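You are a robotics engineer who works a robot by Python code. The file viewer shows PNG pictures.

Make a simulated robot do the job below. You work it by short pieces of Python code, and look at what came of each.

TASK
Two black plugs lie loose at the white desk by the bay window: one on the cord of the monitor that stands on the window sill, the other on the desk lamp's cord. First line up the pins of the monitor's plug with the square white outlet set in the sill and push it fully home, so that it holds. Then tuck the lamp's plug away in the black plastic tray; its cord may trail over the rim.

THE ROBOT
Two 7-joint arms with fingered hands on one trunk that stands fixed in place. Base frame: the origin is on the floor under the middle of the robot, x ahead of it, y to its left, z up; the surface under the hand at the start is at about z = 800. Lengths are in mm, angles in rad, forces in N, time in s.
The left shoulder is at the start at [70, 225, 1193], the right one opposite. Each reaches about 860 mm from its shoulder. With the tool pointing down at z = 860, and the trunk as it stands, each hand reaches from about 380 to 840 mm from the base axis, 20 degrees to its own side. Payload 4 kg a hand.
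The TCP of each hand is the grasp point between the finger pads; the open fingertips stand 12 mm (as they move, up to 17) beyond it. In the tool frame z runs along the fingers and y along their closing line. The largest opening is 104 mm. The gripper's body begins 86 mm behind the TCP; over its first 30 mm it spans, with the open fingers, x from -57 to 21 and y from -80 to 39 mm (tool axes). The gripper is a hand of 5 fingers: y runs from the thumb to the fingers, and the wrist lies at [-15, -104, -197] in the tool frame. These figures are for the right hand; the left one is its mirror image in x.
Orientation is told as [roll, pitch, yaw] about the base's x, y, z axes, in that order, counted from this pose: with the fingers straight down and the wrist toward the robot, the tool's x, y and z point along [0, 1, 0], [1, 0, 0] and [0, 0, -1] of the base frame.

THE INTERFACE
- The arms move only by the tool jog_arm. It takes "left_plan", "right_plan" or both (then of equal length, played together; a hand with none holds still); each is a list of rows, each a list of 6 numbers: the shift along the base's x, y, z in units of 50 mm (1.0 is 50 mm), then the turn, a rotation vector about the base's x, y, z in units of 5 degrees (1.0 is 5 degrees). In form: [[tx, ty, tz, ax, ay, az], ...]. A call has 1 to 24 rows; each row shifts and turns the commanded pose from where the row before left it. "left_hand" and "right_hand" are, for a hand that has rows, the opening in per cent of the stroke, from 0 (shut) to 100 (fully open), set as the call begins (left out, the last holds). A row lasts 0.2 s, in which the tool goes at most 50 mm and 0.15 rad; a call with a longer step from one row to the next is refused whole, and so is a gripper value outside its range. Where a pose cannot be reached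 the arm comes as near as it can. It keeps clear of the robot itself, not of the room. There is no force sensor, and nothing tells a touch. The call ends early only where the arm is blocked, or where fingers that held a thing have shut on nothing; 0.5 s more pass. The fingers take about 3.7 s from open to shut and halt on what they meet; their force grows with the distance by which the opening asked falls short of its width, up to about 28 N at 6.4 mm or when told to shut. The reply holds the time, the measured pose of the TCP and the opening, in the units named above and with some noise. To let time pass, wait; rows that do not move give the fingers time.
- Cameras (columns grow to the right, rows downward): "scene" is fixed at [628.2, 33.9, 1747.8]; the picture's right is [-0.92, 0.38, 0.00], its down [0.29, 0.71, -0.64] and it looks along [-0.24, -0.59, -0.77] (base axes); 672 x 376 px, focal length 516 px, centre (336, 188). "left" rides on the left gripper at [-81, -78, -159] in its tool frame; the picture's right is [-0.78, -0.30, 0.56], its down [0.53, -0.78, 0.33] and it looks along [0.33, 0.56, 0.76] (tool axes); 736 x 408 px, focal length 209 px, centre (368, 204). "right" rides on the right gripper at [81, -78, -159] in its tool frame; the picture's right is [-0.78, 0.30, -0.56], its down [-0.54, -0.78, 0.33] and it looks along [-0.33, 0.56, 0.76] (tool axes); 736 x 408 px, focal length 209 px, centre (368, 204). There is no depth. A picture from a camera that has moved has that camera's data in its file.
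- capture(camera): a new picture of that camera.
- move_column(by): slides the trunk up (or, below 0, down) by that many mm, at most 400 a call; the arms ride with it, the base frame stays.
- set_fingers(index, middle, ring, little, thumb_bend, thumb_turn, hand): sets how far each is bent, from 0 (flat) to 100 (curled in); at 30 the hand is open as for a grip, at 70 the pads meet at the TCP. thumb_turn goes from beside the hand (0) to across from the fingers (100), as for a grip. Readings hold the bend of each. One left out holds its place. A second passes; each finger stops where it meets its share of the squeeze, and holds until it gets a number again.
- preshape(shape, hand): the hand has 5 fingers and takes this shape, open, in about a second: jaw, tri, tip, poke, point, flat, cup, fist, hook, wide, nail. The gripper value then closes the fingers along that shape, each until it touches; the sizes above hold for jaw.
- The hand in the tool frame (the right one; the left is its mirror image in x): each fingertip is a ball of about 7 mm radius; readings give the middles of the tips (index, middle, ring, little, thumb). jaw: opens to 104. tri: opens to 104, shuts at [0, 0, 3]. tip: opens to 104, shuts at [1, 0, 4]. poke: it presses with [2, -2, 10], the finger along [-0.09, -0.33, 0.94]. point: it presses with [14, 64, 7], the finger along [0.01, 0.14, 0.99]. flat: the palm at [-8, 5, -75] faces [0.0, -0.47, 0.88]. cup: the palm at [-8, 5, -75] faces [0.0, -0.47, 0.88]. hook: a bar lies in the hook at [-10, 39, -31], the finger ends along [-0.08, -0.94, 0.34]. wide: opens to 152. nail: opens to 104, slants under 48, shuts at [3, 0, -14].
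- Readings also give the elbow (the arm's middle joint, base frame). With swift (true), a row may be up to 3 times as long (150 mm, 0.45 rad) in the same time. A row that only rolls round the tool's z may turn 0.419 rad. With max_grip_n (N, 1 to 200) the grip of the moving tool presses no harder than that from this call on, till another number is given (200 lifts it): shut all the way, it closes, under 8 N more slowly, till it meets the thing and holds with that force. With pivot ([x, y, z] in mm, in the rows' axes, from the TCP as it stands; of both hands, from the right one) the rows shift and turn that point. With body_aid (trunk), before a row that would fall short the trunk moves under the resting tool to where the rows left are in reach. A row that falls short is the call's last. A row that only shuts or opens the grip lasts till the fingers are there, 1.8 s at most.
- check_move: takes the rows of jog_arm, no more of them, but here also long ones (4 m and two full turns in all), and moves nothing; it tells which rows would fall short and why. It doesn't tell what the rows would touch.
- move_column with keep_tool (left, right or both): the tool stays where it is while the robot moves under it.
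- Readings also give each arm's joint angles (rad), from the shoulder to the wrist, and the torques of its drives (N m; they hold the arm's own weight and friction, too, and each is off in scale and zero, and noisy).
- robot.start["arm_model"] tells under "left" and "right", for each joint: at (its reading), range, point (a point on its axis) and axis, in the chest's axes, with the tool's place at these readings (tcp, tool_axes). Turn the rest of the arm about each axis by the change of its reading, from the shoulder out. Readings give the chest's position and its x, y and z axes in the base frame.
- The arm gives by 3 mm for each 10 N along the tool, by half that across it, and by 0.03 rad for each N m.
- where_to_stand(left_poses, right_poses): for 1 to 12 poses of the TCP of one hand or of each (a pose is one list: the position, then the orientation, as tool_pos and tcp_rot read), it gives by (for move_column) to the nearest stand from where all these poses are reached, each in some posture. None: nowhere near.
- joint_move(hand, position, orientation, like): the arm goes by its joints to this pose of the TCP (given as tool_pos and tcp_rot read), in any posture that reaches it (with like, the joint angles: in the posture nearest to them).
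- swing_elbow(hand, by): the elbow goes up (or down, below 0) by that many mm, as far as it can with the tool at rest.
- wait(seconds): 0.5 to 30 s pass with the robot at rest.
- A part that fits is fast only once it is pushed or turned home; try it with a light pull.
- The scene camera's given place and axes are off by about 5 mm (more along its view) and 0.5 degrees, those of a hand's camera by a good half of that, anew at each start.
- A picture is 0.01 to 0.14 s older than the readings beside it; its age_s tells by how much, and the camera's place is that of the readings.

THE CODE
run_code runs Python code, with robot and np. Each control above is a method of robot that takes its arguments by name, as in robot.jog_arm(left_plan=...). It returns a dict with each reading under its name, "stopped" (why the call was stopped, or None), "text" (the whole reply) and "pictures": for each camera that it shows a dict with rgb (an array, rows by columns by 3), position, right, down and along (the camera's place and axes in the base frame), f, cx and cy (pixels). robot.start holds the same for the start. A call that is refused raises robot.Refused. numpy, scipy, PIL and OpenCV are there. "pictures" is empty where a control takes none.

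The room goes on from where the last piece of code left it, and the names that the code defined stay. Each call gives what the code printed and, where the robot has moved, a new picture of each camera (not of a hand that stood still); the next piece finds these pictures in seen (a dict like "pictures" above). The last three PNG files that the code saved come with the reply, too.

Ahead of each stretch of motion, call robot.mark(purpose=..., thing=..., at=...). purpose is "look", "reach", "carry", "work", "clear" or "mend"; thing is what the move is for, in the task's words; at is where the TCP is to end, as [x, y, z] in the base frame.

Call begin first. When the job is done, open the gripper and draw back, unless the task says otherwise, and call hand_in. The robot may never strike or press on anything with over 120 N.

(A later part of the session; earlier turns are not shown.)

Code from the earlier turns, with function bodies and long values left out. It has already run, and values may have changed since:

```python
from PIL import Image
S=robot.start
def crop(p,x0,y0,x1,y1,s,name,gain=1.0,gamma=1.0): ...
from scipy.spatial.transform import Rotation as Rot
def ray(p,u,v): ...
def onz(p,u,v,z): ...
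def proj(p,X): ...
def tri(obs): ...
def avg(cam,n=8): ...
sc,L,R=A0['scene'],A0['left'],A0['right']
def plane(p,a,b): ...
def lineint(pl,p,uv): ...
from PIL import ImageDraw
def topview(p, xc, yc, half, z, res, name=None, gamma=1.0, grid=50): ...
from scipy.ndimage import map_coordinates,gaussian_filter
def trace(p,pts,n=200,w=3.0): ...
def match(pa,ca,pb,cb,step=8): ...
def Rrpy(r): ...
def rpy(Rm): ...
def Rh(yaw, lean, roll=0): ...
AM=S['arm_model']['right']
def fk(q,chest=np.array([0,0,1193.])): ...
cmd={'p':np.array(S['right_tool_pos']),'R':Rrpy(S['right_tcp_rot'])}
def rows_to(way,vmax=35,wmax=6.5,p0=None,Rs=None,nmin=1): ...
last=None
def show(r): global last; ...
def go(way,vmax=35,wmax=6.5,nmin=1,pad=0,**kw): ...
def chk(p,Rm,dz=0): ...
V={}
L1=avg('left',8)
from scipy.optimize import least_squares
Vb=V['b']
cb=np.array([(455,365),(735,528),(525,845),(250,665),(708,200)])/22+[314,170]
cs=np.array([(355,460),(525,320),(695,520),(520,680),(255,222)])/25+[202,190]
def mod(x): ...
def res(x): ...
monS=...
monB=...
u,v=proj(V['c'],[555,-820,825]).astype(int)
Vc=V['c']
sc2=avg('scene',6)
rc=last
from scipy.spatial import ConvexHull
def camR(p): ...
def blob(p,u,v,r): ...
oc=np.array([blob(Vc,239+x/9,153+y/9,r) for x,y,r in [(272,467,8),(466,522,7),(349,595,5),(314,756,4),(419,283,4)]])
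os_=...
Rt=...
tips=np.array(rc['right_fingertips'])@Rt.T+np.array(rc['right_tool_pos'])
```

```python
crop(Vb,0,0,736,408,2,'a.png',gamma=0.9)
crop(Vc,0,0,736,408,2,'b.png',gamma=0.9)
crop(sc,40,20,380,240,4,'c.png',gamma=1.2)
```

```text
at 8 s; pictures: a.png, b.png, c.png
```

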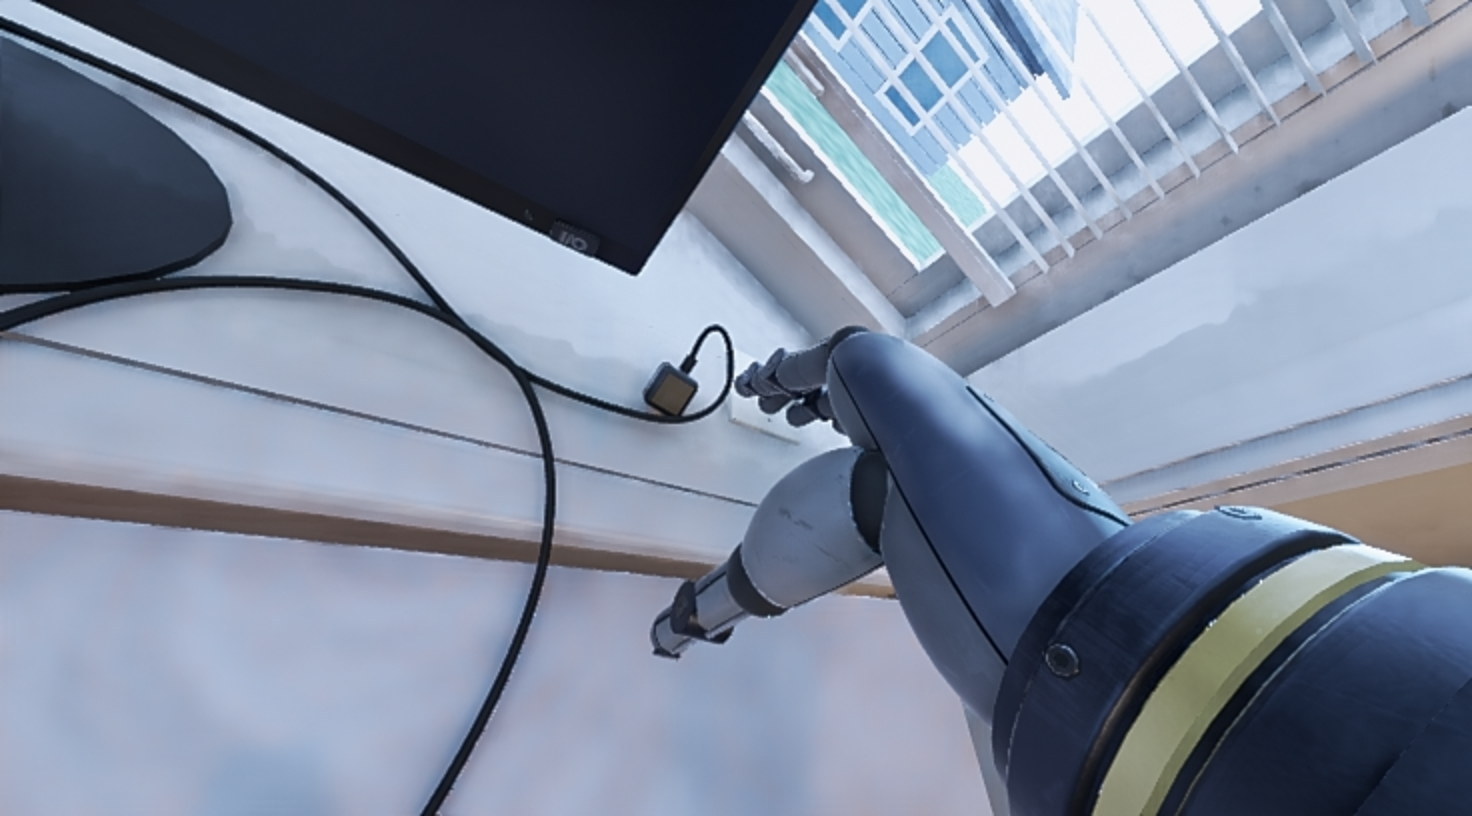

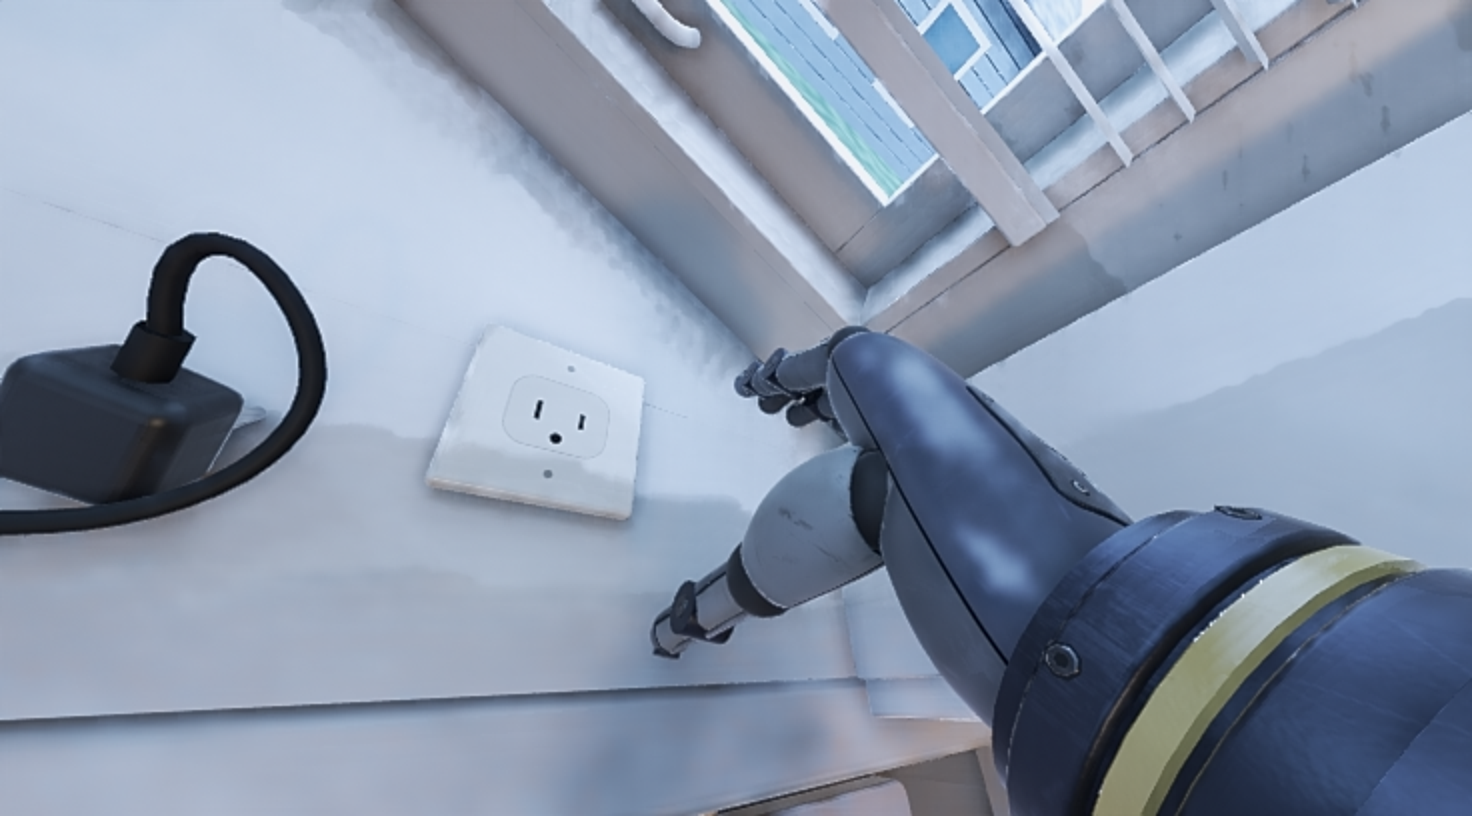

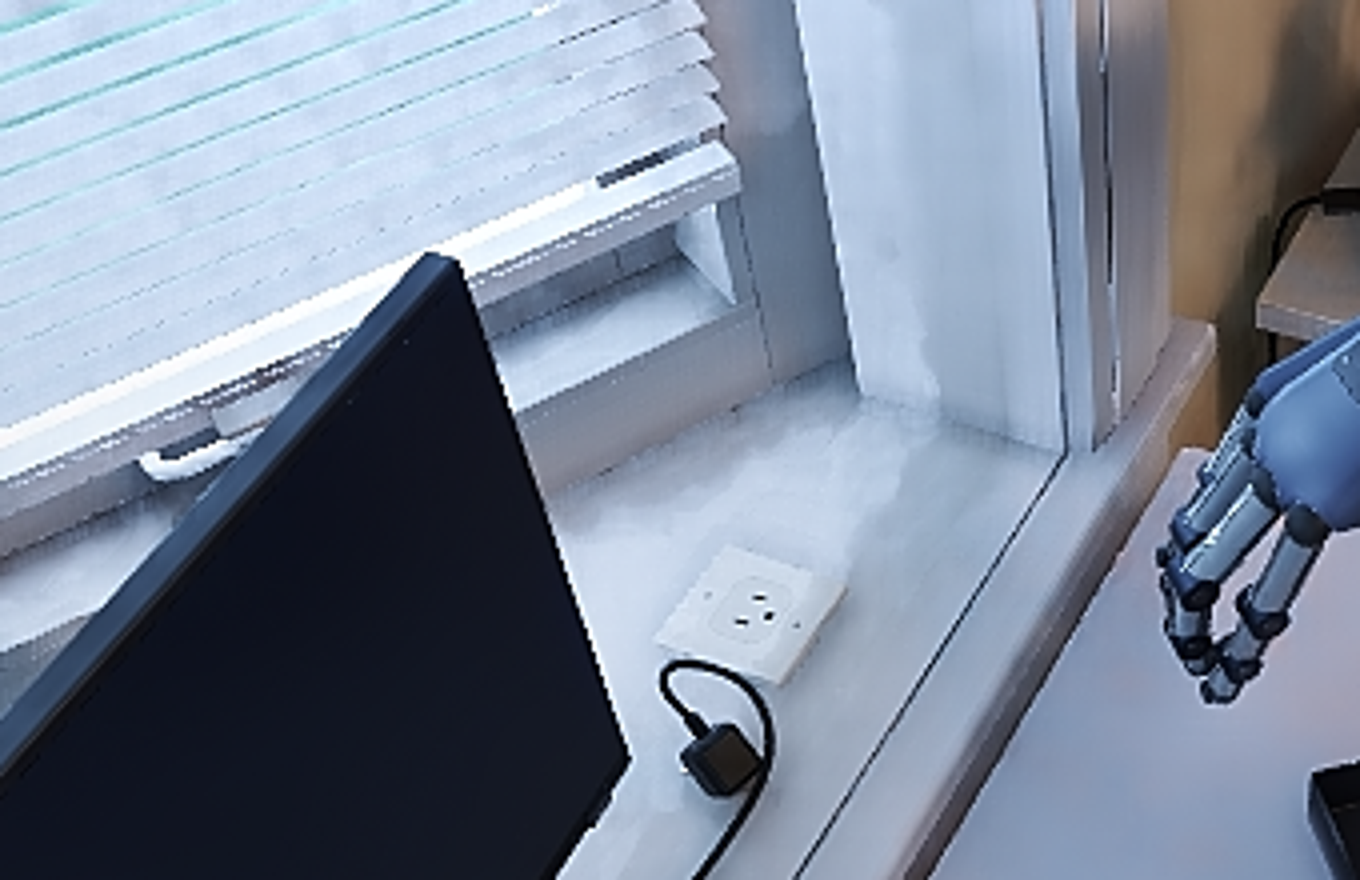

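```python
Va=V['a']
views={'s':(sc,'S'),'R':(R,'R'),'a':(Va,'R'),'b':(Vb,'R'),'c':(Vc,'R'),'L':(L,'L'),'M':(L1,'L')}
def A(xy,s=1,o=(0,0)): return np.array(xy,float)/s+o
PT={}
for i in range(5): PT['o%d'%i]={'c':(oc[i],.2),'s':(os_[i],.3)}
PT['o3']['b']=(blob(Vb,384.7,209.9,2),.4)
PT['rel']={'c':(A((498,360),6,(0,105)),1),'b':(cb[4],.5),'s':(cs[4],.5)}
PT['B']={'c':(A((428,645),6,(0,105)),2),'b':(cb[1],.7),'s':(cs[1],.7)}
PT['rail']={'c':(A((1060,213),2),.7),'b':(A((1015,291),2),.7),'s':(A((739,167),4,(40,20)),.7)}
PT['rail2']={'c':(A((1014,247),2),.7),'b':(A((995,308),2),.7)}
PT['hand']={'c':(A((691,38),2),1),'b':(A((806,176),2),1)}
PT['glass']={'c':(A((885,206),2),.7),'b':(A((919,271),2),.7)}
PT['seamend']={'c':(A((860,679),2),1.5),'s':(A((1063,457),4,(40,20)),1),'a':(A((958,738),2),1.5)}
def five(a,b,c,d,e,s): return {'M':(A(a,13,(625,95)),s),'L':(A(b,20,(600,150)),s),'R':(A(c,26,(293,198)),s),'a':(A(d,24,(316,172)),s),'s':(A(e,22,(280,288)),s)}
PT['lrel']=five((118,313),(75,333),(435,130),(465,133),(195,725),.5)
PT['lpb']=five((592,338),(550,425),(440,415),(505,440),(487,417),.6)
PT['lpt']=five((465,612),(440,705),(165,530),(160,575),(695,590),.6)
PT['mon']={'b':(A((637,275),2),.7),'s':(A((631,760),4,(40,20)),1.2),'a':(A((943,359),2),1.5)}
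PT['mont']={'s':(A((458,262),4,(40,20)),1),'R':(A((557,141)),1.5)}
PT['tray']={'s':(A((367.5,213.5)),1.2),'a':(A((736,683),2),1.2),'R':(A((327.5,329)),1.2)}
def ridge(p,a,b,n=14,w=2.0):
    g=np.asarray(p['rgb'],float).mean(2);a=A(a);b=A(b);d=(b-a)/np.linalg.norm(b-a);nn=np.array([-d[1],d[0]]);out=[]
    s=np.linspace(-w,w,41)
    for t in np.linspace(0,1,n):
        c=a+t*(b-a)
        v=np.mean([map_coordinates(g,[(c+k*d)[1]+s*nn[1]-.5,(c+k*d)[0]+s*nn[0]-.5],order=3,mode='nearest') for k in range(-3,4)],0)
        out.append(c+s[v.argmin()]*nn)
    return np.array(out)
SE={'s':ridge(sc,(130+690/4,130+35/4),(130+215/4,130+780/4)),'b':ridge(Vb,(20,170.5),(365,250)),'c':ridge(Vc,(10,360.5),(410,341)),
    'R':ridge(R,(270+310/5,103),(270+568/5,100+705/5)),'L':ridge(L,(520+215/5,20+383/5),(520+1050/5,20+290/5))}
def adj(p,m,e=np.zeros(6)):
    Rc=camR(p);q=dict(p);q['position']=np.array(p['position'])+Rc@(m[:3]+e[:3])
    Rc=Rc@Rot.from_rotvec(np.radians(m[3:]+e[3:])).as_matrix();q['right'],q['down'],q['along']=Rc.T
    return q
def runBA():
    names=list(PT);vk=list(views)
    X0=np.array([tri([(views[k][0],*uv) for k,(uv,s) in PT[n].items()])[0] for n in names])
    def unpack(x):
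        M={'S':x[0:6],'R':x[6:12],'L':x[12:18]};E=x[21:21+6*len(vk)].reshape(-1,6)
        return M,{k:adj(views[k][0],M[views[k][1]],E[i]) for i,k in enumerate(vk)},x[18:21],E,x[21+6*len(vk):].reshape(-1,3)
    def res(x):
        M,C,ln,E,X=unpack(x);r=[M['S']/[5,5,9,.5,.5,.5],M['R']/[2.5,2.5,4,.3,.3,.3],M['L']/[2.5,2.5,4,.3,.3,.3],(E/[.4,.4,.4,.06,.06,.06]).ravel()]
        for n,Xi in zip(names,X):
            for k,(uv,s) in PT[n].items(): r.append((proj(C[k],Xi)-uv)/s)
        a=np.radians(ln[2]);p0=np.array([600,ln[0],ln[1]]);d=np.array([np.cos(a),np.sin(a),0])
        for k,uv in SE.items():
            c=C[k];n=np.cross(p0-c['position'],d);n=camR(c).T@n
            r.append(((uv[:,0]-c['cx'])*n[0]+(uv[:,1]-c['cy'])*n[1]+c['f']*n[2])/np.hypot(n[0],n[1])/1.0)
        return np.concatenate(r)
    x0=np.r_[np.zeros(18),-600,825,45,np.zeros(6*len(vk)),X0.ravel()]
    f=least_squares(res,x0,loss='soft_l1',f_scale=1.5);M,C,ln,E,X=unpack(f.x)
    sd=np.sqrt(np.diag(np.linalg.inv(f.jac.T@f.jac)))
    print({k:v.round(2).tolist() for k,v in M.items()},'sd',sd[:21].round(2).tolist(),'seam',ln,'cost',f.cost)
    for i,n in enumerate(names): print(n,X[i],sd[21+6*len(vk)+3*i:][:3],{k:(proj(C[k],X[i])-uv).round(1).tolist() for k,(uv,s) in PT[n].items()})
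    return M,C,dict(zip(names,X))
M,C,X=runBA()
```

```text
{'S': [-2.89, -0.21, 7.18, -0.22, 0.06, 0.17], 'R': [2.89, -0.47, 5.35, -0.07, 0.01, 0.18], 'L': [-0.54, 0.35, -0.04, 0.14, 0.01, -0.1]} sd [4.33, 3.95, 4.83, 0.2, 0.23, 0.26, 2.17, 1.72, 2.87, 0.16, 0.15, 0.22, 2.29, 2.07, 2.77, 0.24, 0.21, 0.22, 2.65, 3.46, 0.2] seam [-600.7  827.5   44.9] cost 18.186051352572584
o0 [ 565.5 -790.7  840. ] [1.6 2.4 3.9] {'c': [-0.0, 0.0], 's': [-0.0, -0.0]}
o1 [ 551.1 -805.2  839.3] [1.5 2.7 4.2] {'c': [0.0, -0.0], 's': [0.1, 0.0]}
o2 [ 549.8 -789.6  839.1] [1.5 2.5 4.1] {'c': [0.0, -0.0], 's': [0.1, 0.0]}
o3 [ 537.2 -777.   839.1] [1.4 2.1 3.5] {'c': [-0.0, 0.0], 's': [-0.2, -0.1], 'b': [0.0, 0.2]}
o4 [ 578.4 -817.9  840.4] [1.6 2.6 3.9] {'c': [0.0, -0.0], 's': [0.0, 0.0]}
rel [ 611.5 -703.5  875.1] [1.5 2.  3.3] {'c': [0.0, 0.2], 'b': [0.3, -0.4], 's': [0.1, 0.6]}
B [ 591.9 -691.7  868.8] [1.6 2.  3.4] {'c': [-0.0, -1.4], 'b': [-0.2, 0.4], 's': [0.2, -0.2]}
rail [ 494.4 -950.8 1027.6] [1.7 3.7 3.2] {'c': [-0.1, -0.2], 'b': [0.4, 1.2], 's': [-0.7, 0.0]}
rail2 [ 493.2 -953.5 1006.6] [ 2.  13.5  3.3] {'c': [0.2, 0.1], 'b': [-0.3, -0.1]}
hand [ 733.6 -986.3  934.9] [5.1 7.3 4. ] {'c': [-0.3, 0.2], 'b': [0.4, -0.4]}
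glass [  567.8 -1040.5   956.1] [ 2.7 13.6  4.2] {'c': [-0.2, 0.1], 'b': [0.3, -0.1]}
seamend [ 340.3 -858.9  828.9] [2.8 3.5 5. ] {'c': [-0.9, 0.0], 's': [0.9, -1.0], 'a': [0.4, -0.8]}
lrel [ 546.6 -406.6  817.2] [1.9 1.6 3.9] {'M': [-0.2, 0.1], 'L': [-0.0, -0.1], 'R': [0.0, 0.0], 'a': [0.0, 0.0], 's': [0.1, -0.6]}
lpb [ 515.6 -418.1  828.4] [1.8 1.6 3.8] {'M': [0.0, -0.1], 'L': [0.1, 0.1], 'R': [-0.2, 0.0], 'a': [-0.3, -0.0], 's': [-0.3, -0.1]}
lpt [ 501.6 -404.2  807.8] [1.8 1.6 4. ] {'M': [0.2, 0.2], 'L': [0.0, -0.1], 'R': [-0.1, -0.2], 'a': [0.4, -0.0], 's': [-0.0, 0.4]}
mon [ 643.8 -631.7  941.6] [2.7 4.3 4.8] {'b': [0.1, -0.4], 's': [0.9, 0.2], 'a': [-5.7, 1.2]}
mont [ 645.8 -636.6 1245.5] [2.7 3.6 3.5] {'s': [0.0, -0.2], 'R': [-0.3, -0.1]}
tray [ 309.9 -561.   842.4] [1.9 4.9 8.4] {'s': [0.4, 0.9], 'a': [0.4, 0.2], 'R': [0.3, -0.0]}
at 8 s; pictures: none, as the robot has not moved
```

```python
def fib(n):
    i=np.arange(n)+.5;ph=np.arccos(1-2*i/n);th=np.pi*(1+5**.5)*i
    return np.stack([np.cos(th)*np.sin(ph),np.sin(th)*np.sin(ph),np.cos(ph)],1)
SP=fib(1500)
def support(n,dims):
    # rounded box: half sizes a,b,c ; corner radius rc in plan, edge radius re
    a,b,c,rc_,re=dims
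    nxy=n[...,:2]/np.maximum(np.linalg.norm(n[...,:2],axis=-1,keepdims=True),1e-9)
    P=np.sign(n)*[a-rc_,b-rc_,c-re]+re*n
    P[...,:2]+=(rc_-re)*nxy
    return P
def sil(p,t,Rp,dims):
    uv=proj(p,support(SP,dims)@Rp.T+t);h=ConvexHull(uv);return uv[h.vertices],h.equations
def sdist(p,t,Rp,dims,pts):
    _,eq=sil(p,t,Rp,dims);return (pts@eq[:,:2].T+eq[:,2]).max(1)
def edgepts(p,t,Rp,dims,step=1.5,w=3,minc=25,mask=None,dark=125):
    g=np.asarray(p['rgb'],float).mean(2);poly,_=sil(p,t,Rp,dims);poly=np.r_[poly,poly[:1]]
    s=np.r_[0,np.cumsum(np.linalg.norm(np.diff(poly,axis=0),axis=1))];out=[]
    f=lambda u:np.array([np.interp(u%s[-1],s,poly[:,0]),np.interp(u%s[-1],s,poly[:,1])])
    k=np.arange(-w-1.5,w+1.51,.1)
    for u in np.arange(0,s[-1],step):
        c=f(u);d=f(u+.7)-f(u-.7);d/=np.linalg.norm(d);n=np.array([d[1],-d[0]])
        if c[0]<3 or c[1]<3 or c[0]>g.shape[1]-3 or c[1]>g.shape[0]-3: continue
        if mask is not None and mask(c): continue
        v=map_coordinates(g,[c[1]+k*n[1]-.5,c[0]+k*n[0]-.5],order=1,mode='nearest')
        gr=v[20:]-v[:-20];i=gr[5:-5].argmax()+15
        lo,hi=v[i-15],v[i+15]
        if hi-lo<minc or lo>dark: continue
        seg=v[i-15:i+16];j=np.where((seg[:-1]<(lo+hi)/2)&(seg[1:]>=(lo+hi)/2))[0]
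        if len(j)==0: continue
        out.append(c+(k[i-15+j[0]]+.05)*n)
    return np.array(out).reshape(-1,2)
PINY,PINL=10.2,19.0
def drawplug(p,t,Rp,dims,box,s,pts=None,gamma=.7,extra=None):
    x0,y0,x1,y1=box;crop(p,x0,y0,x1,y1,s,'/tmp/t.bmp',gamma=gamma);im=Image.open('/tmp/t.bmp').convert('RGB');d=ImageDraw.Draw(im)
    T=lambda uv:[tuple(q) for q in (np.atleast_2d(uv)-[x0,y0])*s]
    poly,_=sil(p,t,Rp,dims);d.line(T(np.r_[poly,poly[:1]]),fill='red')
    c=dims[2]
    for y in(-PINY,PINY): d.line(T(proj(p,np.array([[0,y,-c],[0,y,-c-PINL]])@Rp.T+t)),fill='yellow')
    d.line(T(proj(p,np.array([[dims[0],0,0],[dims[0]+14,0,0]])@Rp.T+t)),fill='cyan')
    if extra is not None:
        for e in extra: d.line(T(proj(p,e)),fill='magenta')
    if pts is not None:
        for q in T(pts): d.ellipse([q[0]-2,q[1]-2,q[0]+2,q[1]+2],fill='lime')
    return im
def hcat(ims,name):
    W=sum(i.width for i in ims);H=max(i.height for i in ims);o=Image.new('RGB',(W,H));x=0
    for i in ims:o.paste(i,(x,0));x+=i.width
    o.save(name)
# joint fit of both plugs, shared sizes
Rm_=Rot.from_euler('ZYX',[-60,-47,0],degrees=True).as_matrix();tm=X['rel']-31*Rm_[:,0]
ex=np.array([.72,.69,0]);ez=np.array([.69,-.72,0]);Rl=Rot.from_matrix(np.array([ex,np.cross(ez,ex),ez]).T).as_matrix();tl=X['lrel']-33*ex
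dm=np.array([17,15.5,11,5,3.]);dl=np.array([19,16,11,5,3.])
def fitbox(keys,t,Rp,dims,rel,its=(4,3,2,1.5,1.5)):
    for w in its:
        E={k:edgepts(C[k],t,Rp,dims,1.2 if k!='c' else 3,w*(2 if k=='c' else 1)) for k in keys}
        def res(x):
            Rn=Rot.from_rotvec(np.radians(x[3:6])).as_matrix()@Rp
            r=[sdist(C[k],x[:3],Rn,x[6:11],E[k])/.4 for k in keys]
            q=Rn.T@(rel-x[:3]);r.append([q[1]/.5,(x[9]-5)/1,(x[10]-3)/1])
            return np.concatenate(r)
        f=least_squares(res,np.r_[t,0,0,0,dims],loss='cauchy',diff_step=None,x_scale=1.0)
        t=f.x[:3];Rp=Rot.from_rotvec(np.radians(f.x[3:6])).as_matrix()@Rp;dims=f.x[6:11]
    print(t,Rot.from_matrix(Rp).as_euler('ZYX',degrees=True),dims,'rel',Rp.T@(rel-t),np.median(abs(f.fun)))
    return t,Rp,dims,E
tm,Rm_,dm,E=fitbox('bcs',tm,Rm_,dm,X['rel'])
ear=[np.array([[12,0,-dm[2]],[12,0,-dm[2]-PINL]])@Rm_.T+tm]
drawplug(C['c'],tm,Rm_,dm,(0,140,175,275),6,E['c'],extra=ear).save('a.png')
hcat([drawplug(C['b'],tm,Rm_,dm,(314,170,358,214),15,E['b'],extra=ear),drawplug(C['s'],tm,Rm_,dm,(202,190,240,228),17,E['s'],extra=ear)],'b.png')
tl,Rl,dl,E=fitbox('LMRas',tl,Rl,dl,X['lrel'])
print(Rl.T@(X['lpb']-tl),Rl.T@(X['lpt']-tl))
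hcat([drawplug(C['M'],tl,Rl,dl,(625,95,705,155),9,E['M']),drawplug(C['s'],tl,Rl,dl,(280,288,320,328),14,E['s'])],'c.png')
print('lowest',(support(SP,dm)@Rm_.T+tm)[:,2].min(),np.array([[0,y,-dm[2]-PINL] for y in(-PINY,PINY)])@Rm_.T+tm,(support(SP,dl)@Rl.T+tl)[:,2].min())
```

```text
[ 600.7 -685.9  847.4] [-59.4 -50.7  -1. ] [19.4 13.7 11.3 -0.5  4.2] rel [34.5  0.4  1.5] 0.6759192575901096
[ 523.5 -426.3  817.4] [45.   0.  90.1] [16.6 15.8 12.5  5.6  6. ] rel [30.3 -0.2  2.4] 0.3758881985392293
[  0.2  11.  -11.5] [  0.2  -9.6 -31.1]
lowest 824.8426182497462 [[ 603.3 -711.4  828.3]
 [ 621.  -701.3  828.1]] 801.553276186976
at 8 s; pictures: a.png, b.png, c.png
```

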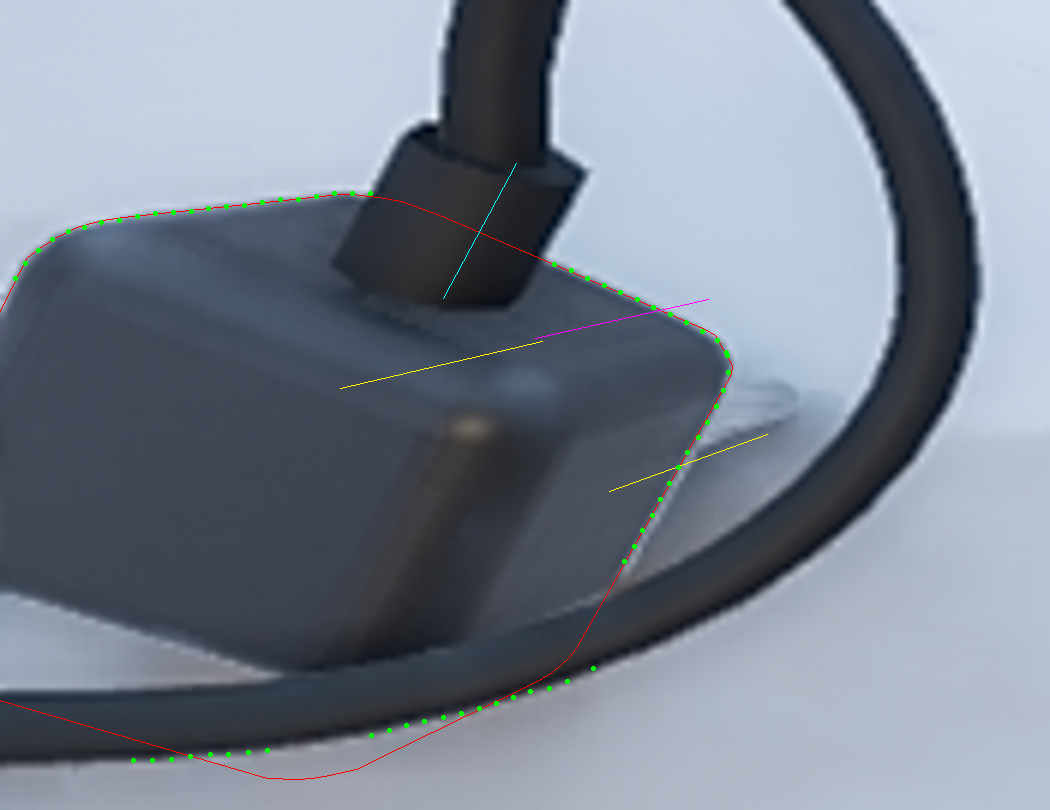

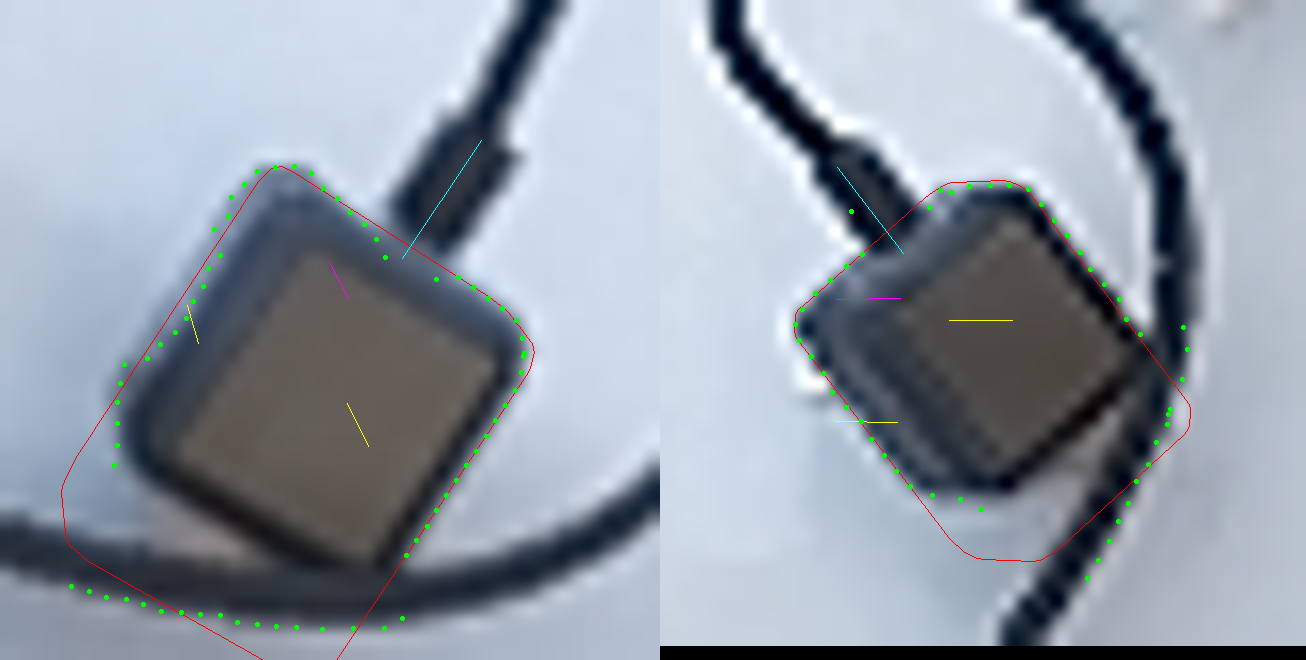

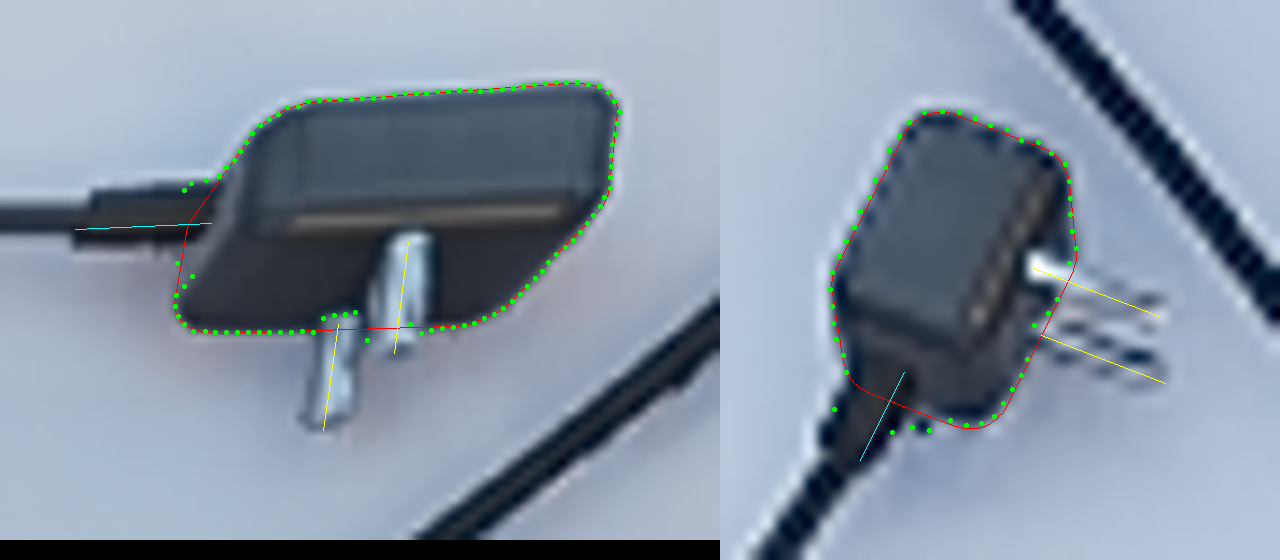

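```python
monC=trace(Vc,[(x/6,105+y/6) for x,y in [(497,340),(500,230),(545,130),(640,98),(760,145),(870,270),(935,450),(905,620),(780,755),(600,850),(400,900),(200,928),(20,937)]],160,11)
cordpx={'b':monB,'s':monS,'c':monC};cw={'b':3.6,'s':3,'c':9}
def cmask(k): return lambda c: np.linalg.norm(cordpx[k]-c,axis=1).min()<cw[k]
Rm_=Rot.from_euler('ZYX',[-60,-50,0],degrees=True).as_matrix();tm=X['rel']-30*Rm_[:,0]-1.5*Rm_[:,2];dm=np.array([15.5,14.5,11.5,4,4.])
for w in (2,2,1.5,1.2,1.2):
    E={k:edgepts(C[k],tm,Rm_,dm,1.2 if k!='c' else 3,w*(2.5 if k=='c' else .7),mask=cmask(k),dark=160) for k in 'bcs'}
    def res(x):
        Rn=Rot.from_rotvec(np.radians(x[3:6])).as_matrix()@Rm_;d=np.r_[x[6:10],x[9]]
        r=[sdist(C[k],x[:3],Rn,d,E[k])/.5 for k in 'bcs']
        a,b=d[0]-x[10],d[1]-x[10]
        F=np.array([[a,b,d[2]],[a,-b,d[2]],[-a,-b,d[2]],[-a,b,d[2]]])@Rn.T+x[:3]
        r+=[(proj(C['b'],F)-cb[:4]).ravel()/.5,(proj(C['s'],F)-cs[:4]).ravel()/.5]
        q=Rn.T@(X['rel']-x[:3]);r.append([q[1]/.5,(x[9]-4)/.5,(x[10]-x[9])/.5])
        return np.concatenate(r)
    f=least_squares(res,np.r_[tm,0,0,0,dm[:4],4],loss='cauchy')
    tm=f.x[:3];Rm_=Rot.from_rotvec(np.radians(f.x[3:6])).as_matrix()@Rm_;dm=np.r_[f.x[6:10],f.x[9]]
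print(tm,Rot.from_matrix(Rm_).as_euler('ZYX',degrees=True),dm,f.x[10],'rel',Rm_.T@(X['rel']-tm),np.median(abs(f.fun)))
print('lowest',(support(SP,dm)@Rm_.T+tm)[:,2].min(),np.array([[0,y,-dm[2]-PINL] for y in(-PINY,PINY)])@Rm_.T+tm)
ear=[np.array([[11.5,0,-dm[2]],[11.5,0,-dm[2]-PINL]])@Rm_.T+tm]
drawplug(C['c'],tm,Rm_,dm,(0,140,175,275),6,E['c'],extra=ear).save('a.png')
hcat([drawplug(C['b'],tm,Rm_,dm,(314,170,358,214),15,E['b'],extra=ear),drawplug(C['s'],tm,Rm_,dm,(202,190,240,228),17,E['s'],extra=ear)],'b.png')
cord=[]
for i in range(0,160,8):
    o,d=ray(C['c'],*monC[i]);Q=o+np.arange(120,300,.5)[:,None]*d
    e=sum(np.linalg.norm(proj(C[k],Q)[:,None]-cordpx[k][None],axis=2).min(1)**2 for k in 'bs')
    cord.append(Q[e.argmin()]);print(i,cord[-1],round(e.min(),1),'plug frame',Rm_.T@(cord[-1]-tm))
cord=np.array(cord)
```

```text
[ 602.3 -688.4  851.1] [-59.4 -50.3  -0.3] [16.  15.  12.5  4.3  4.3] 4.259265981658455 rel [29.7  0.3  1.7] 0.3875113918633133
lowest 832.5229682563817 [[ 605.7 -714.5  831.1]
 [ 623.3 -704.2  831. ]]
0 [ 612.7 -703.6  876.4] 0.1 plug frame [31.2  1.2  2. ]
8 [ 616.5 -707.1  883.3] 0.8 plug frame [39.7  2.7  2.6]
16 [ 619.1 -711.3  890.6] 0.2 plug frame [48.4  2.8  3.4]
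24 [ 618.3 -716.3  896. ] 0.3 plug frame [55.1 -0.4  3.9]
32 [ 615.1 -720.6  897.5] 0.4 plug frame [57.5 -5.3  3.2]
40 [ 609.2 -722.9  897. ] 0.8 plug frame [ 56.5 -11.6   3.7]
48 [ 603.8 -724.3  893.1] 0.3 plug frame [ 52.5 -16.9   2.3]
56 [ 597.6 -724.5  888.7] 0.8 plug frame [ 47.2 -22.3   1.8]
64 [ 591.3 -723.4  883.1] 0.4 plug frame [ 40.3 -27.3   1.4]
72 [ 584.3 -720.1  878.5] 0.4 plug frame [ 32.6 -31.6   3.3]
80 [ 579.  -715.1  873.8] 1.0 plug frame [ 24.5 -33.6   5.7]
88 [ 575.2 -709.   870.6] 0.2 plug frame [ 17.5 -33.9   9.3]
96 [ 574.2 -703.2  865.3] 0.5 plug frame [  9.9 -31.7  10.1]
104 [ 573.7 -697.5  863.2] 0.4 plug frame [  5.  -29.2  12.8]
112 [ 573.7 -692.3  864.2] 0.3 plug frame [  2.9 -26.6  16.9]
120 [ 573.6 -687.8  867.5] 0.4 plug frame [  3.  -24.5  22. ]
128 [ 573.  -683.7  871.3] 0.5 plug frame [  3.4 -23.   27.3]
136 [ 581.3 -678.2  853.5] 0.1 plug frame [-10.6 -12.9  16.4]
144 [ 578.2 -674.6  859.6] 0.2 plug frame [ -8.9 -13.8  23.9]
152 [ 578.4 -671.7  863.3] 0.3 plug frame [ -7.6 -12.2  28.2]
at 8 s; pictures: a.png, b.png
```

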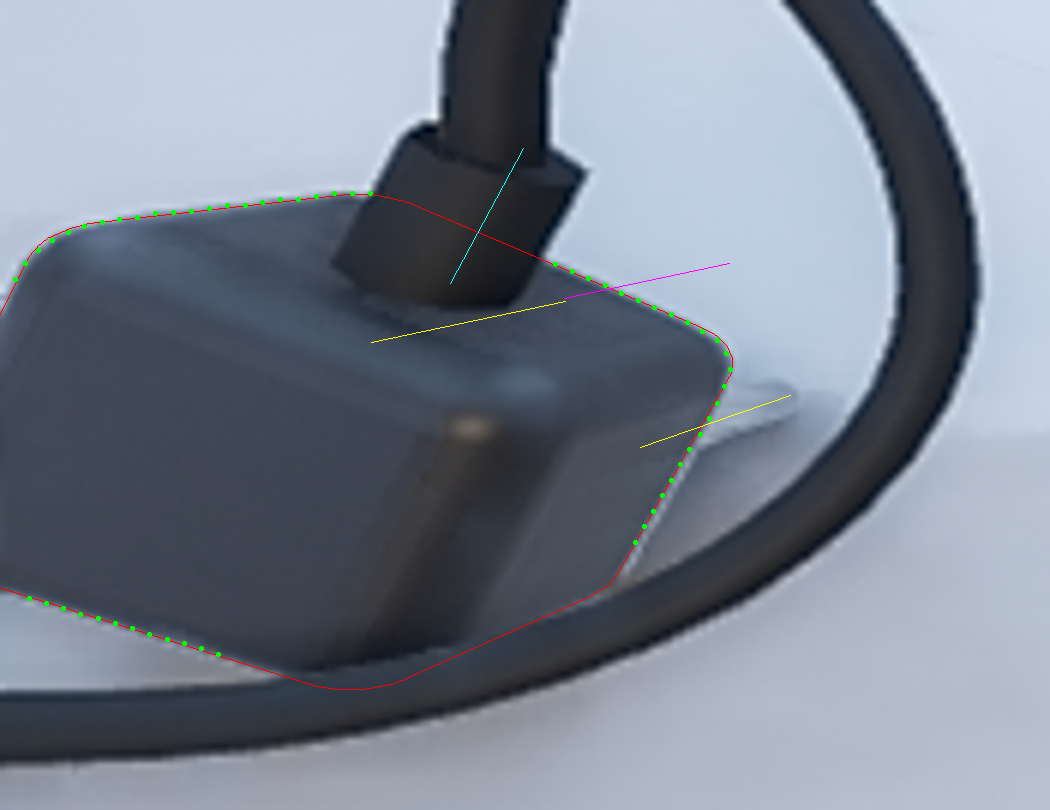

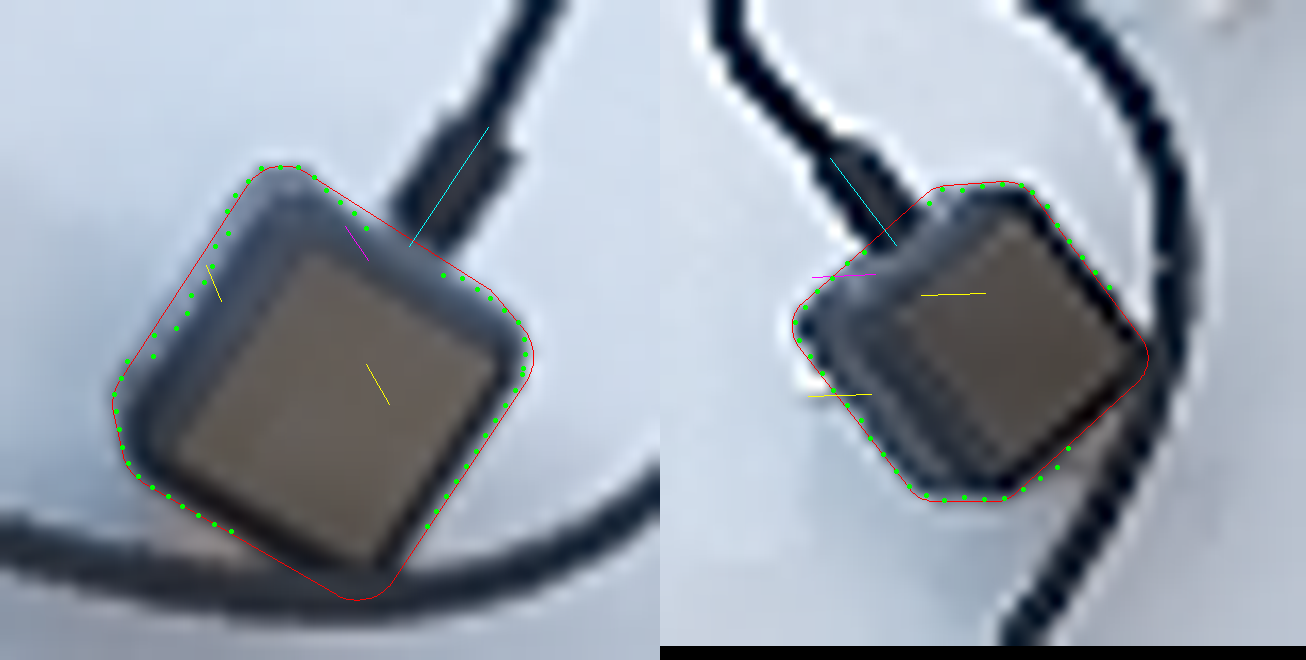

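```python
robot.mark(purpose="reach",thing="the monitor's plug",at=[599,-683,860])
r=robot.preshape(shape='tri',hand='right');show(r)
OUT=(X['o0']+X['o1'])/2;oyaw=np.degrees(np.arctan2(*(X['o3']-X['o4'])[1::-1]));print(OUT,oyaw)
Rout=Rot.from_euler('z',135,degrees=True).as_matrix()
SH=np.array([70,-225,1043.]);WR=np.array([-15,-104,-197.])
def wd(p,Rm): return np.linalg.norm(p+Rm@WR-SH)
off=np.array([-2.5,0,10.])
for psi in [15,16,17,18,19]:
    Rg=Rh(30.6,0,-psi);pg=tm-Rg@off;Ri=Rout@Rm_.T@Rg;pi_=OUT+[0,0,12.5]-Ri@off
    print(psi,pg,round(wd(pg,Rg),1),pi_,round(wd(pi_,Ri),1))
psi=17.5;Rg=Rh(30.6,0,-psi);pg=tm-Rg@off;Ri=Rout@Rm_.T@Rg;pi_=OUT+[0,0,12.5]-Ri@off
a1=np.array([.509,-.861,0]);l1=np.array([.861,.509,0]);up=np.array([0,0,1.])
def slerp(Ra,Rb,t): return Rot.from_rotvec(t*Rot.from_matrix(Rb@Ra.T).as_rotvec()).as_matrix()@Ra
pre=pg-15*a1-22*l1+45*up
way=[(np.array([510,-740,915.]),slerp(cmd['R'],Rg,.55)),(pre,Rg)]
MON=np.array([[644+.707*k+.707*j,-632-.707*k+.707*j,z] for k in (0,10,20) for j in range(0,200,15) for z in range(940,1250,10)])
def scan(way,tips,p0=None,Rs=None,n=5):
    p=cmd['p'] if p0 is None else p0;Rm=cmd['R'] if Rs is None else Rs
    for p1,R1 in way:
        for t in np.linspace(0,1,n+1)[1:]:
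            pp=p+t*(p1-p);Rr=slerp(Rm,R1,t);T=np.array(tips)@Rr.T+pp
            body=np.array([[10,48,-35,10],[-10,48,-35,10],[-28,64,-35,10],[-46,60,-45,10],[10,25,-80,14],[-40,25,-80,14],[-15,-30,-120,40],[-15,-104,-197,48],[86,-86,-170,28]],float)
            B=body[:,:3]@Rr.T+pp
            print(pp,'wrist',round(wd(pp,Rr)),'cord',round(np.linalg.norm(T[:,None]-np.r_[cord,[tm+[0,0,15]]][None],axis=2).min()-10),'mon',round((np.linalg.norm(B[:,None]-MON[None],axis=2).min(1)-body[:,3]).min()),'low',round(T[:,2].min()-7))
        p,Rm=p1,R1
tp=[[6,29,9],[-11,29,9],[-28,60,0],[-43,57,-19],[0,-29,8]]
scan(way+[(pg+2*l1+26*up,Rg),(pg+2*l1,Rg)],tp)
full=way+[(pg,Rg),(pg-25*l1+35*up,Rg),(np.array([555,-735,925.]),slerp(Rg,Ri,.5)),(pi_+45*up,Ri),(pi_,Ri)]
print(np.degrees(Rot.from_matrix(Ri@Rg.T).as_rotvec()))
scan(full[3:],tp,pg,Rg)
print(robot.check_move(right_plan=rows_to(full,100,20))['text'])
```

```text
t 8.4 stopped None pos [485.8, -818.1, 878.9] rot [-0.001, -0.177, -1.085] gap 102.3
 err [0.8 1.9 0.9] [-0.15, -0.02, -0.18] chest [0.5, -0.7, 1043.2] elbow [162.8, -528.7, 1131.9]
 bend [31.0, 30.0, 94.0, 93.0, 30.0, 97.0] tips [[8.5, 57.7, 3.4], [-9.2, 59.6, 3.9], [-24.5, -6.6, -53.0], [-35.5, -8.7, -56.5], [0.4, -59.4, 2.2]]
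 q [-0.653, 1.957, 0.073, 0.958, 1.538, -0.644, 0.927] tau [7.32, 14.58, 5.74, -4.08, -0.69, 0.62, 0.13]
[ 558.3 -798.   839.6] 135.24861645706574
15 [ 599.7 -684.1  860.1] 639.5 [ 555.7 -795.3  861.7] 622.8
16 [ 599.7 -684.   860. ] 636.0 [ 555.8 -795.4  861.8] 625.5
17 [ 599.6 -683.9  860. ] 632.5 [ 555.9 -795.5  861.9] 628.3
18 [ 599.5 -683.7  859.9] 629.1 [ 556.1 -795.6  861.9] 631.1
19 [ 599.4 -683.6  859.8] 625.6 [ 556.2 -795.8  862. ] 634.0
[ 490.  -804.   885.4] wrist 578 cord 116 mon 126 low 865
[ 495.  -788.   892.8] wrist 571 cord 96 mon 141 low 873
[ 500.  -772.   900.2] wrist 566 cord 76 mon 158 low 880
[ 505.  -756.   907.6] wrist 565 cord 59 mon 144 low 888
[ 510. -740.  915.] wrist 565 cord 48 mon 123 low 896
[ 522.6 -728.4  913. ] wrist 573 cord 33 mon 101 low 895
[ 535.2 -716.8  911. ] wrist 582 cord 23 mon 80 low 894
[ 547.8 -705.3  908.9] wrist 592 cord 14 mon 61 low 892
[ 560.4 -693.7  906.9] wrist 603 cord 20 mon 41 low 891
[ 573.  -682.1  904.9] wrist 615 cord 25 mon 18 low 888
[ 578.6 -682.2  901.1] wrist 618 cord 22 mon 14 low 884
[ 584.3 -682.4  897.3] wrist 621 cord 16 mon 11 low 880
[ 589.9 -682.5  893.5] wrist 625 cord 10 mon 9 low 876
[ 595.6 -682.6  889.7] wrist 628 cord 5 mon 10 low 872
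[ 601.3 -682.8  885.9] wrist 632 cord 2 mon 13 low 869
[ 601.3 -682.8  880.7] wrist 632 cord -1 mon 16 low 863
[ 601.3 -682.8  875.5] wrist 632 cord -5 mon 20 low 858
[ 601.3 -682.8  870.3] wrist 631 cord -6 mon 24 low 853
[ 601.3 -682.8  865.1] wrist 631 cord -3 mon 25 low 848
[ 601.3 -682.8  859.9] wrist 631 cord 2 mon 26 low 843
[  43.4  -56.7 -150.7]
[ 595.2 -686.3  866.9] wrist 630 cord -3 mon 28 low 850
[ 590.9 -688.9  873.9] wrist 629 cord -2 mon 24 low 857
[ 586.6 -691.4  880.9] wrist 629 cord 3 mon 23 low 864
[ 582.3 -694.   887.9] wrist 628 cord 5 mon 23 low 871
[ 578.  -696.5  894.9] wrist 628 cord 7 mon 26 low 878
[ 573.4 -704.2  900.9] wrist 604 cord 5 mon 44 low 883
[ 568.8 -711.9  906.9] wrist 580 cord 5 mon 60 low 886
[ 564.2 -719.6  913. ] wrist 559 cord 11 mon 80 low 889
[ 559.6 -727.3  919. ] wrist 542 cord 26 mon 103 low 894
[ 555. -735.  925.] wrist 532 cord 40 mon 112 low 900
[ 555.2 -747.1  921.4] wrist 536 cord 33 mon 81 low 897
[ 555.4 -759.2  917.8] wrist 548 cord 28 mon 52 low 895
[ 555.6 -771.4  914.1] wrist 569 cord 29 mon 33 low 894
[ 555.8 -783.5  910.5] wrist 597 cord 35 mon 40 low 893
[ 556.  -795.6  906.9] wrist 630 cord 48 mon 51 low 885
[ 556.  -795.6  897.9] wrist 629 cord 47 mon 51 low 876
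[ 556.  -795.6  888.9] wrist 629 cord 46 mon 51 low 867
[ 556.  -795.6  879.9] wrist 629 cord 47 mon 51 low 858
[ 556.  -795.6  870.9] wrist 629 cord 49 mon 50 low 849
[ 556.  -795.6  861.9] wrist 630 cord 53 mon 50 low 840
right hand would fall short: row 7, 14, 15, 16, 17, 18, 19 (row 7: joint 1, 5 at its end (1 is at the shoulder); short by 7.0 mm and 0.0 rad; another posture of the arm reaches the last pose; with body_aid the robot looks for a place from which the rows are in reach)
right fingertips at the last pose, as now bent (base frame): [[521.0, -842.0, 864.0], [510.0, -833.0, 854.0], [526.0, -755.0, 893.0], [519.0, -745.0, 890.0], [599.0, -753.0, 860.0]]
at 8 s; pictures: scene
```

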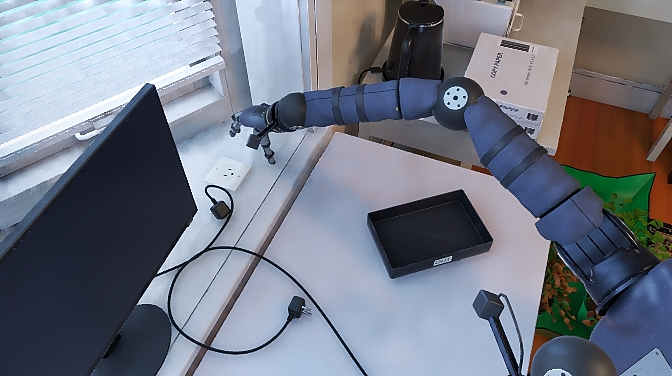

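```python
LIM=np.array(AM['range']);CH=np.array([0,0,1043.])
def swivel(q):
    _,_,P=fk(q,CH);s,e,w=P[1],P[3],P[5];d=(w-s)/np.linalg.norm(w-s);u=up-d*d[2];u/=np.linalg.norm(u);o=np.cross(d,u)
    return np.degrees(np.arctan2((e-s)@o,(e-s)@u))   # 0 up, 90 outward, 180 down
def ik(p,Rm,q0,sw=None):
    def res(q):
        t,Rr,_=fk(q,CH);r=[t-p,200*Rot.from_matrix(Rr@Rm.T).as_rotvec()]
        r.append([((swivel(q)-sw+180)%360-180)*.5] if sw is not None else (q-q0)*.5)
        return np.concatenate(r)
    f=least_squares(res,q0);return f.x,np.linalg.norm(f.fun[:6])
qn=np.array(last['right_joint angles']);print('swivel now',swivel(qn))
fmt=lambda q:np.round(q,2).tolist()
mid=(np.array([555,-735,925.]),slerp(Rg,Ri,.5))
for sw in [30,60,90,120,150]:
    q=np.array([1.6,1.1,-3.1+np.radians(sw),.6,2.2-np.radians(sw),-1.1,0.])
    best=None
    for s3 in(1,-1):
      for q5 in(-2,0,2):
        for q7 in(-2,0,2):
            qq=q.copy();qq[2]*=s3;qq[4]=q5;qq[6]=q7
            s,e=ik(pre,Rg,qq,sw);s=(s+np.pi)%(2*np.pi)-np.pi
            if e<1 and s[5]<0 and s[1]<1.57 and s[3]>0: best=s;break
        if best is not None:break
      if best is not None:break
    print('sw',sw,'pre',fmt(best));q=best
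    for n,(p,Rm) in [('grasp',(pg,Rg)),('q',((pg+mid[0])/2,slerp(Rg,Ri,.25))),('mid',mid),('3q',((pi_+mid[0])/2,slerp(Rg,Ri,.75))),('ins',(pi_,Ri))]:
        q,e=ik(p,Rm,q,sw);print('   ',n,fmt(q),round(e,1))
V['c2']=avg('right',4);crop(V['c2'],315,150,475,340,5,'a.png',gamma=0.8)
```

```text
swivel now 51.09135263373926
sw 30 pre [2.26, 0.94, 3.12, 0.7, -3.03, -0.94, -1.61]
    grasp [1.94, 0.94, 3.38, 0.48, -3.03, -0.98, -1.62] 0.0
    q [2.48, 0.97, 2.92, 1.08, -2.88, -0.3, -1.2] 0.0
    mid [2.65, 0.91, 2.81, 1.31, -2.16, 0.27, -1.3] 0.0
    3q [2.36, 0.9, 3.07, 1.16, -1.92, 0.71, -0.89] 0.0
    ins [1.82, 0.82, 3.49, 0.5, -1.42, 1.09, -0.83] 0.0
sw 60 pre [2.17, 1.11, -2.59, 0.7, 2.63, -0.98, -1.39]
    grasp [1.83, 1.04, -2.3, 0.48, 2.66, -1.0, -1.47] 0.0
    q [2.48, 1.23, -2.9, 1.08, 2.22, -0.39, -0.42] 0.0
    mid [2.75, 1.21, -3.14, 1.31, 1.0, -0.55, 1.38] 0.0
    3q [2.25, 1.17, -2.68, 1.16, 0.91, -0.97, 2.07] 0.0
    ins [1.71, 0.92, -2.2, 0.5, 1.22, -1.22, 2.3] 0.0
sw 90 pre [1.81, 1.21, -1.76, 0.7, 2.07, -1.11, -1.24]
    grasp [1.6, 1.08, -1.59, 0.48, 2.1, -1.09, -1.36] 0.0
    q [1.67, 1.41, -1.66, 1.08, 1.61, -0.65, -0.24] 0.0
    mid [1.94, 1.48, -1.91, 1.31, 0.84, -0.81, 1.06] 0.0
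    3q [1.49, 1.32, -1.51, 1.16, 0.59, -1.17, 1.82] 0.0
    ins [1.5, 0.96, -1.53, 0.5, 0.73, -1.33, 2.22] 0.0
sw 120 pre [1.36, 1.17, -0.85, 0.7, 1.56, -1.29, -1.2]
    grasp [1.37, 1.04, -0.88, 0.48, 1.57, -1.21, -1.33] 0.0
    q [0.74, 1.25, -0.29, 1.08, 1.21, -0.92, -0.3] 0.0
    mid [0.51, 1.26, -0.08, 1.31, 0.61, -1.03, 0.75] 0.0
    3q [0.8, 1.15, -0.41, 1.16, 0.25, -1.29, 1.54] 0.0
    ins [1.31, 0.91, -0.86, 0.5, 0.25, -1.39, 2.1] 0.0
sw 150 pre [1.17, 1.01, -0.19, 0.7, 1.08, -1.47, -1.24]
    grasp [1.25, 0.94, -0.27, 0.48, 1.08, -1.34, -1.36] 0.0
    q [0.71, 0.99, 0.19, 1.08, 0.84, -1.16, -0.46] 0.0
    mid [0.58, 0.96, 0.28, 1.31, 0.35, -1.18, 0.43] 0.0
    3q [0.73, 0.88, 0.11, 1.16, -0.1, -1.31, 1.24] 0.0
    ins [1.21, 0.8, -0.27, 0.5, -0.23, -1.4, 1.96] 0.0
at 8 s; pictures: a.png
```

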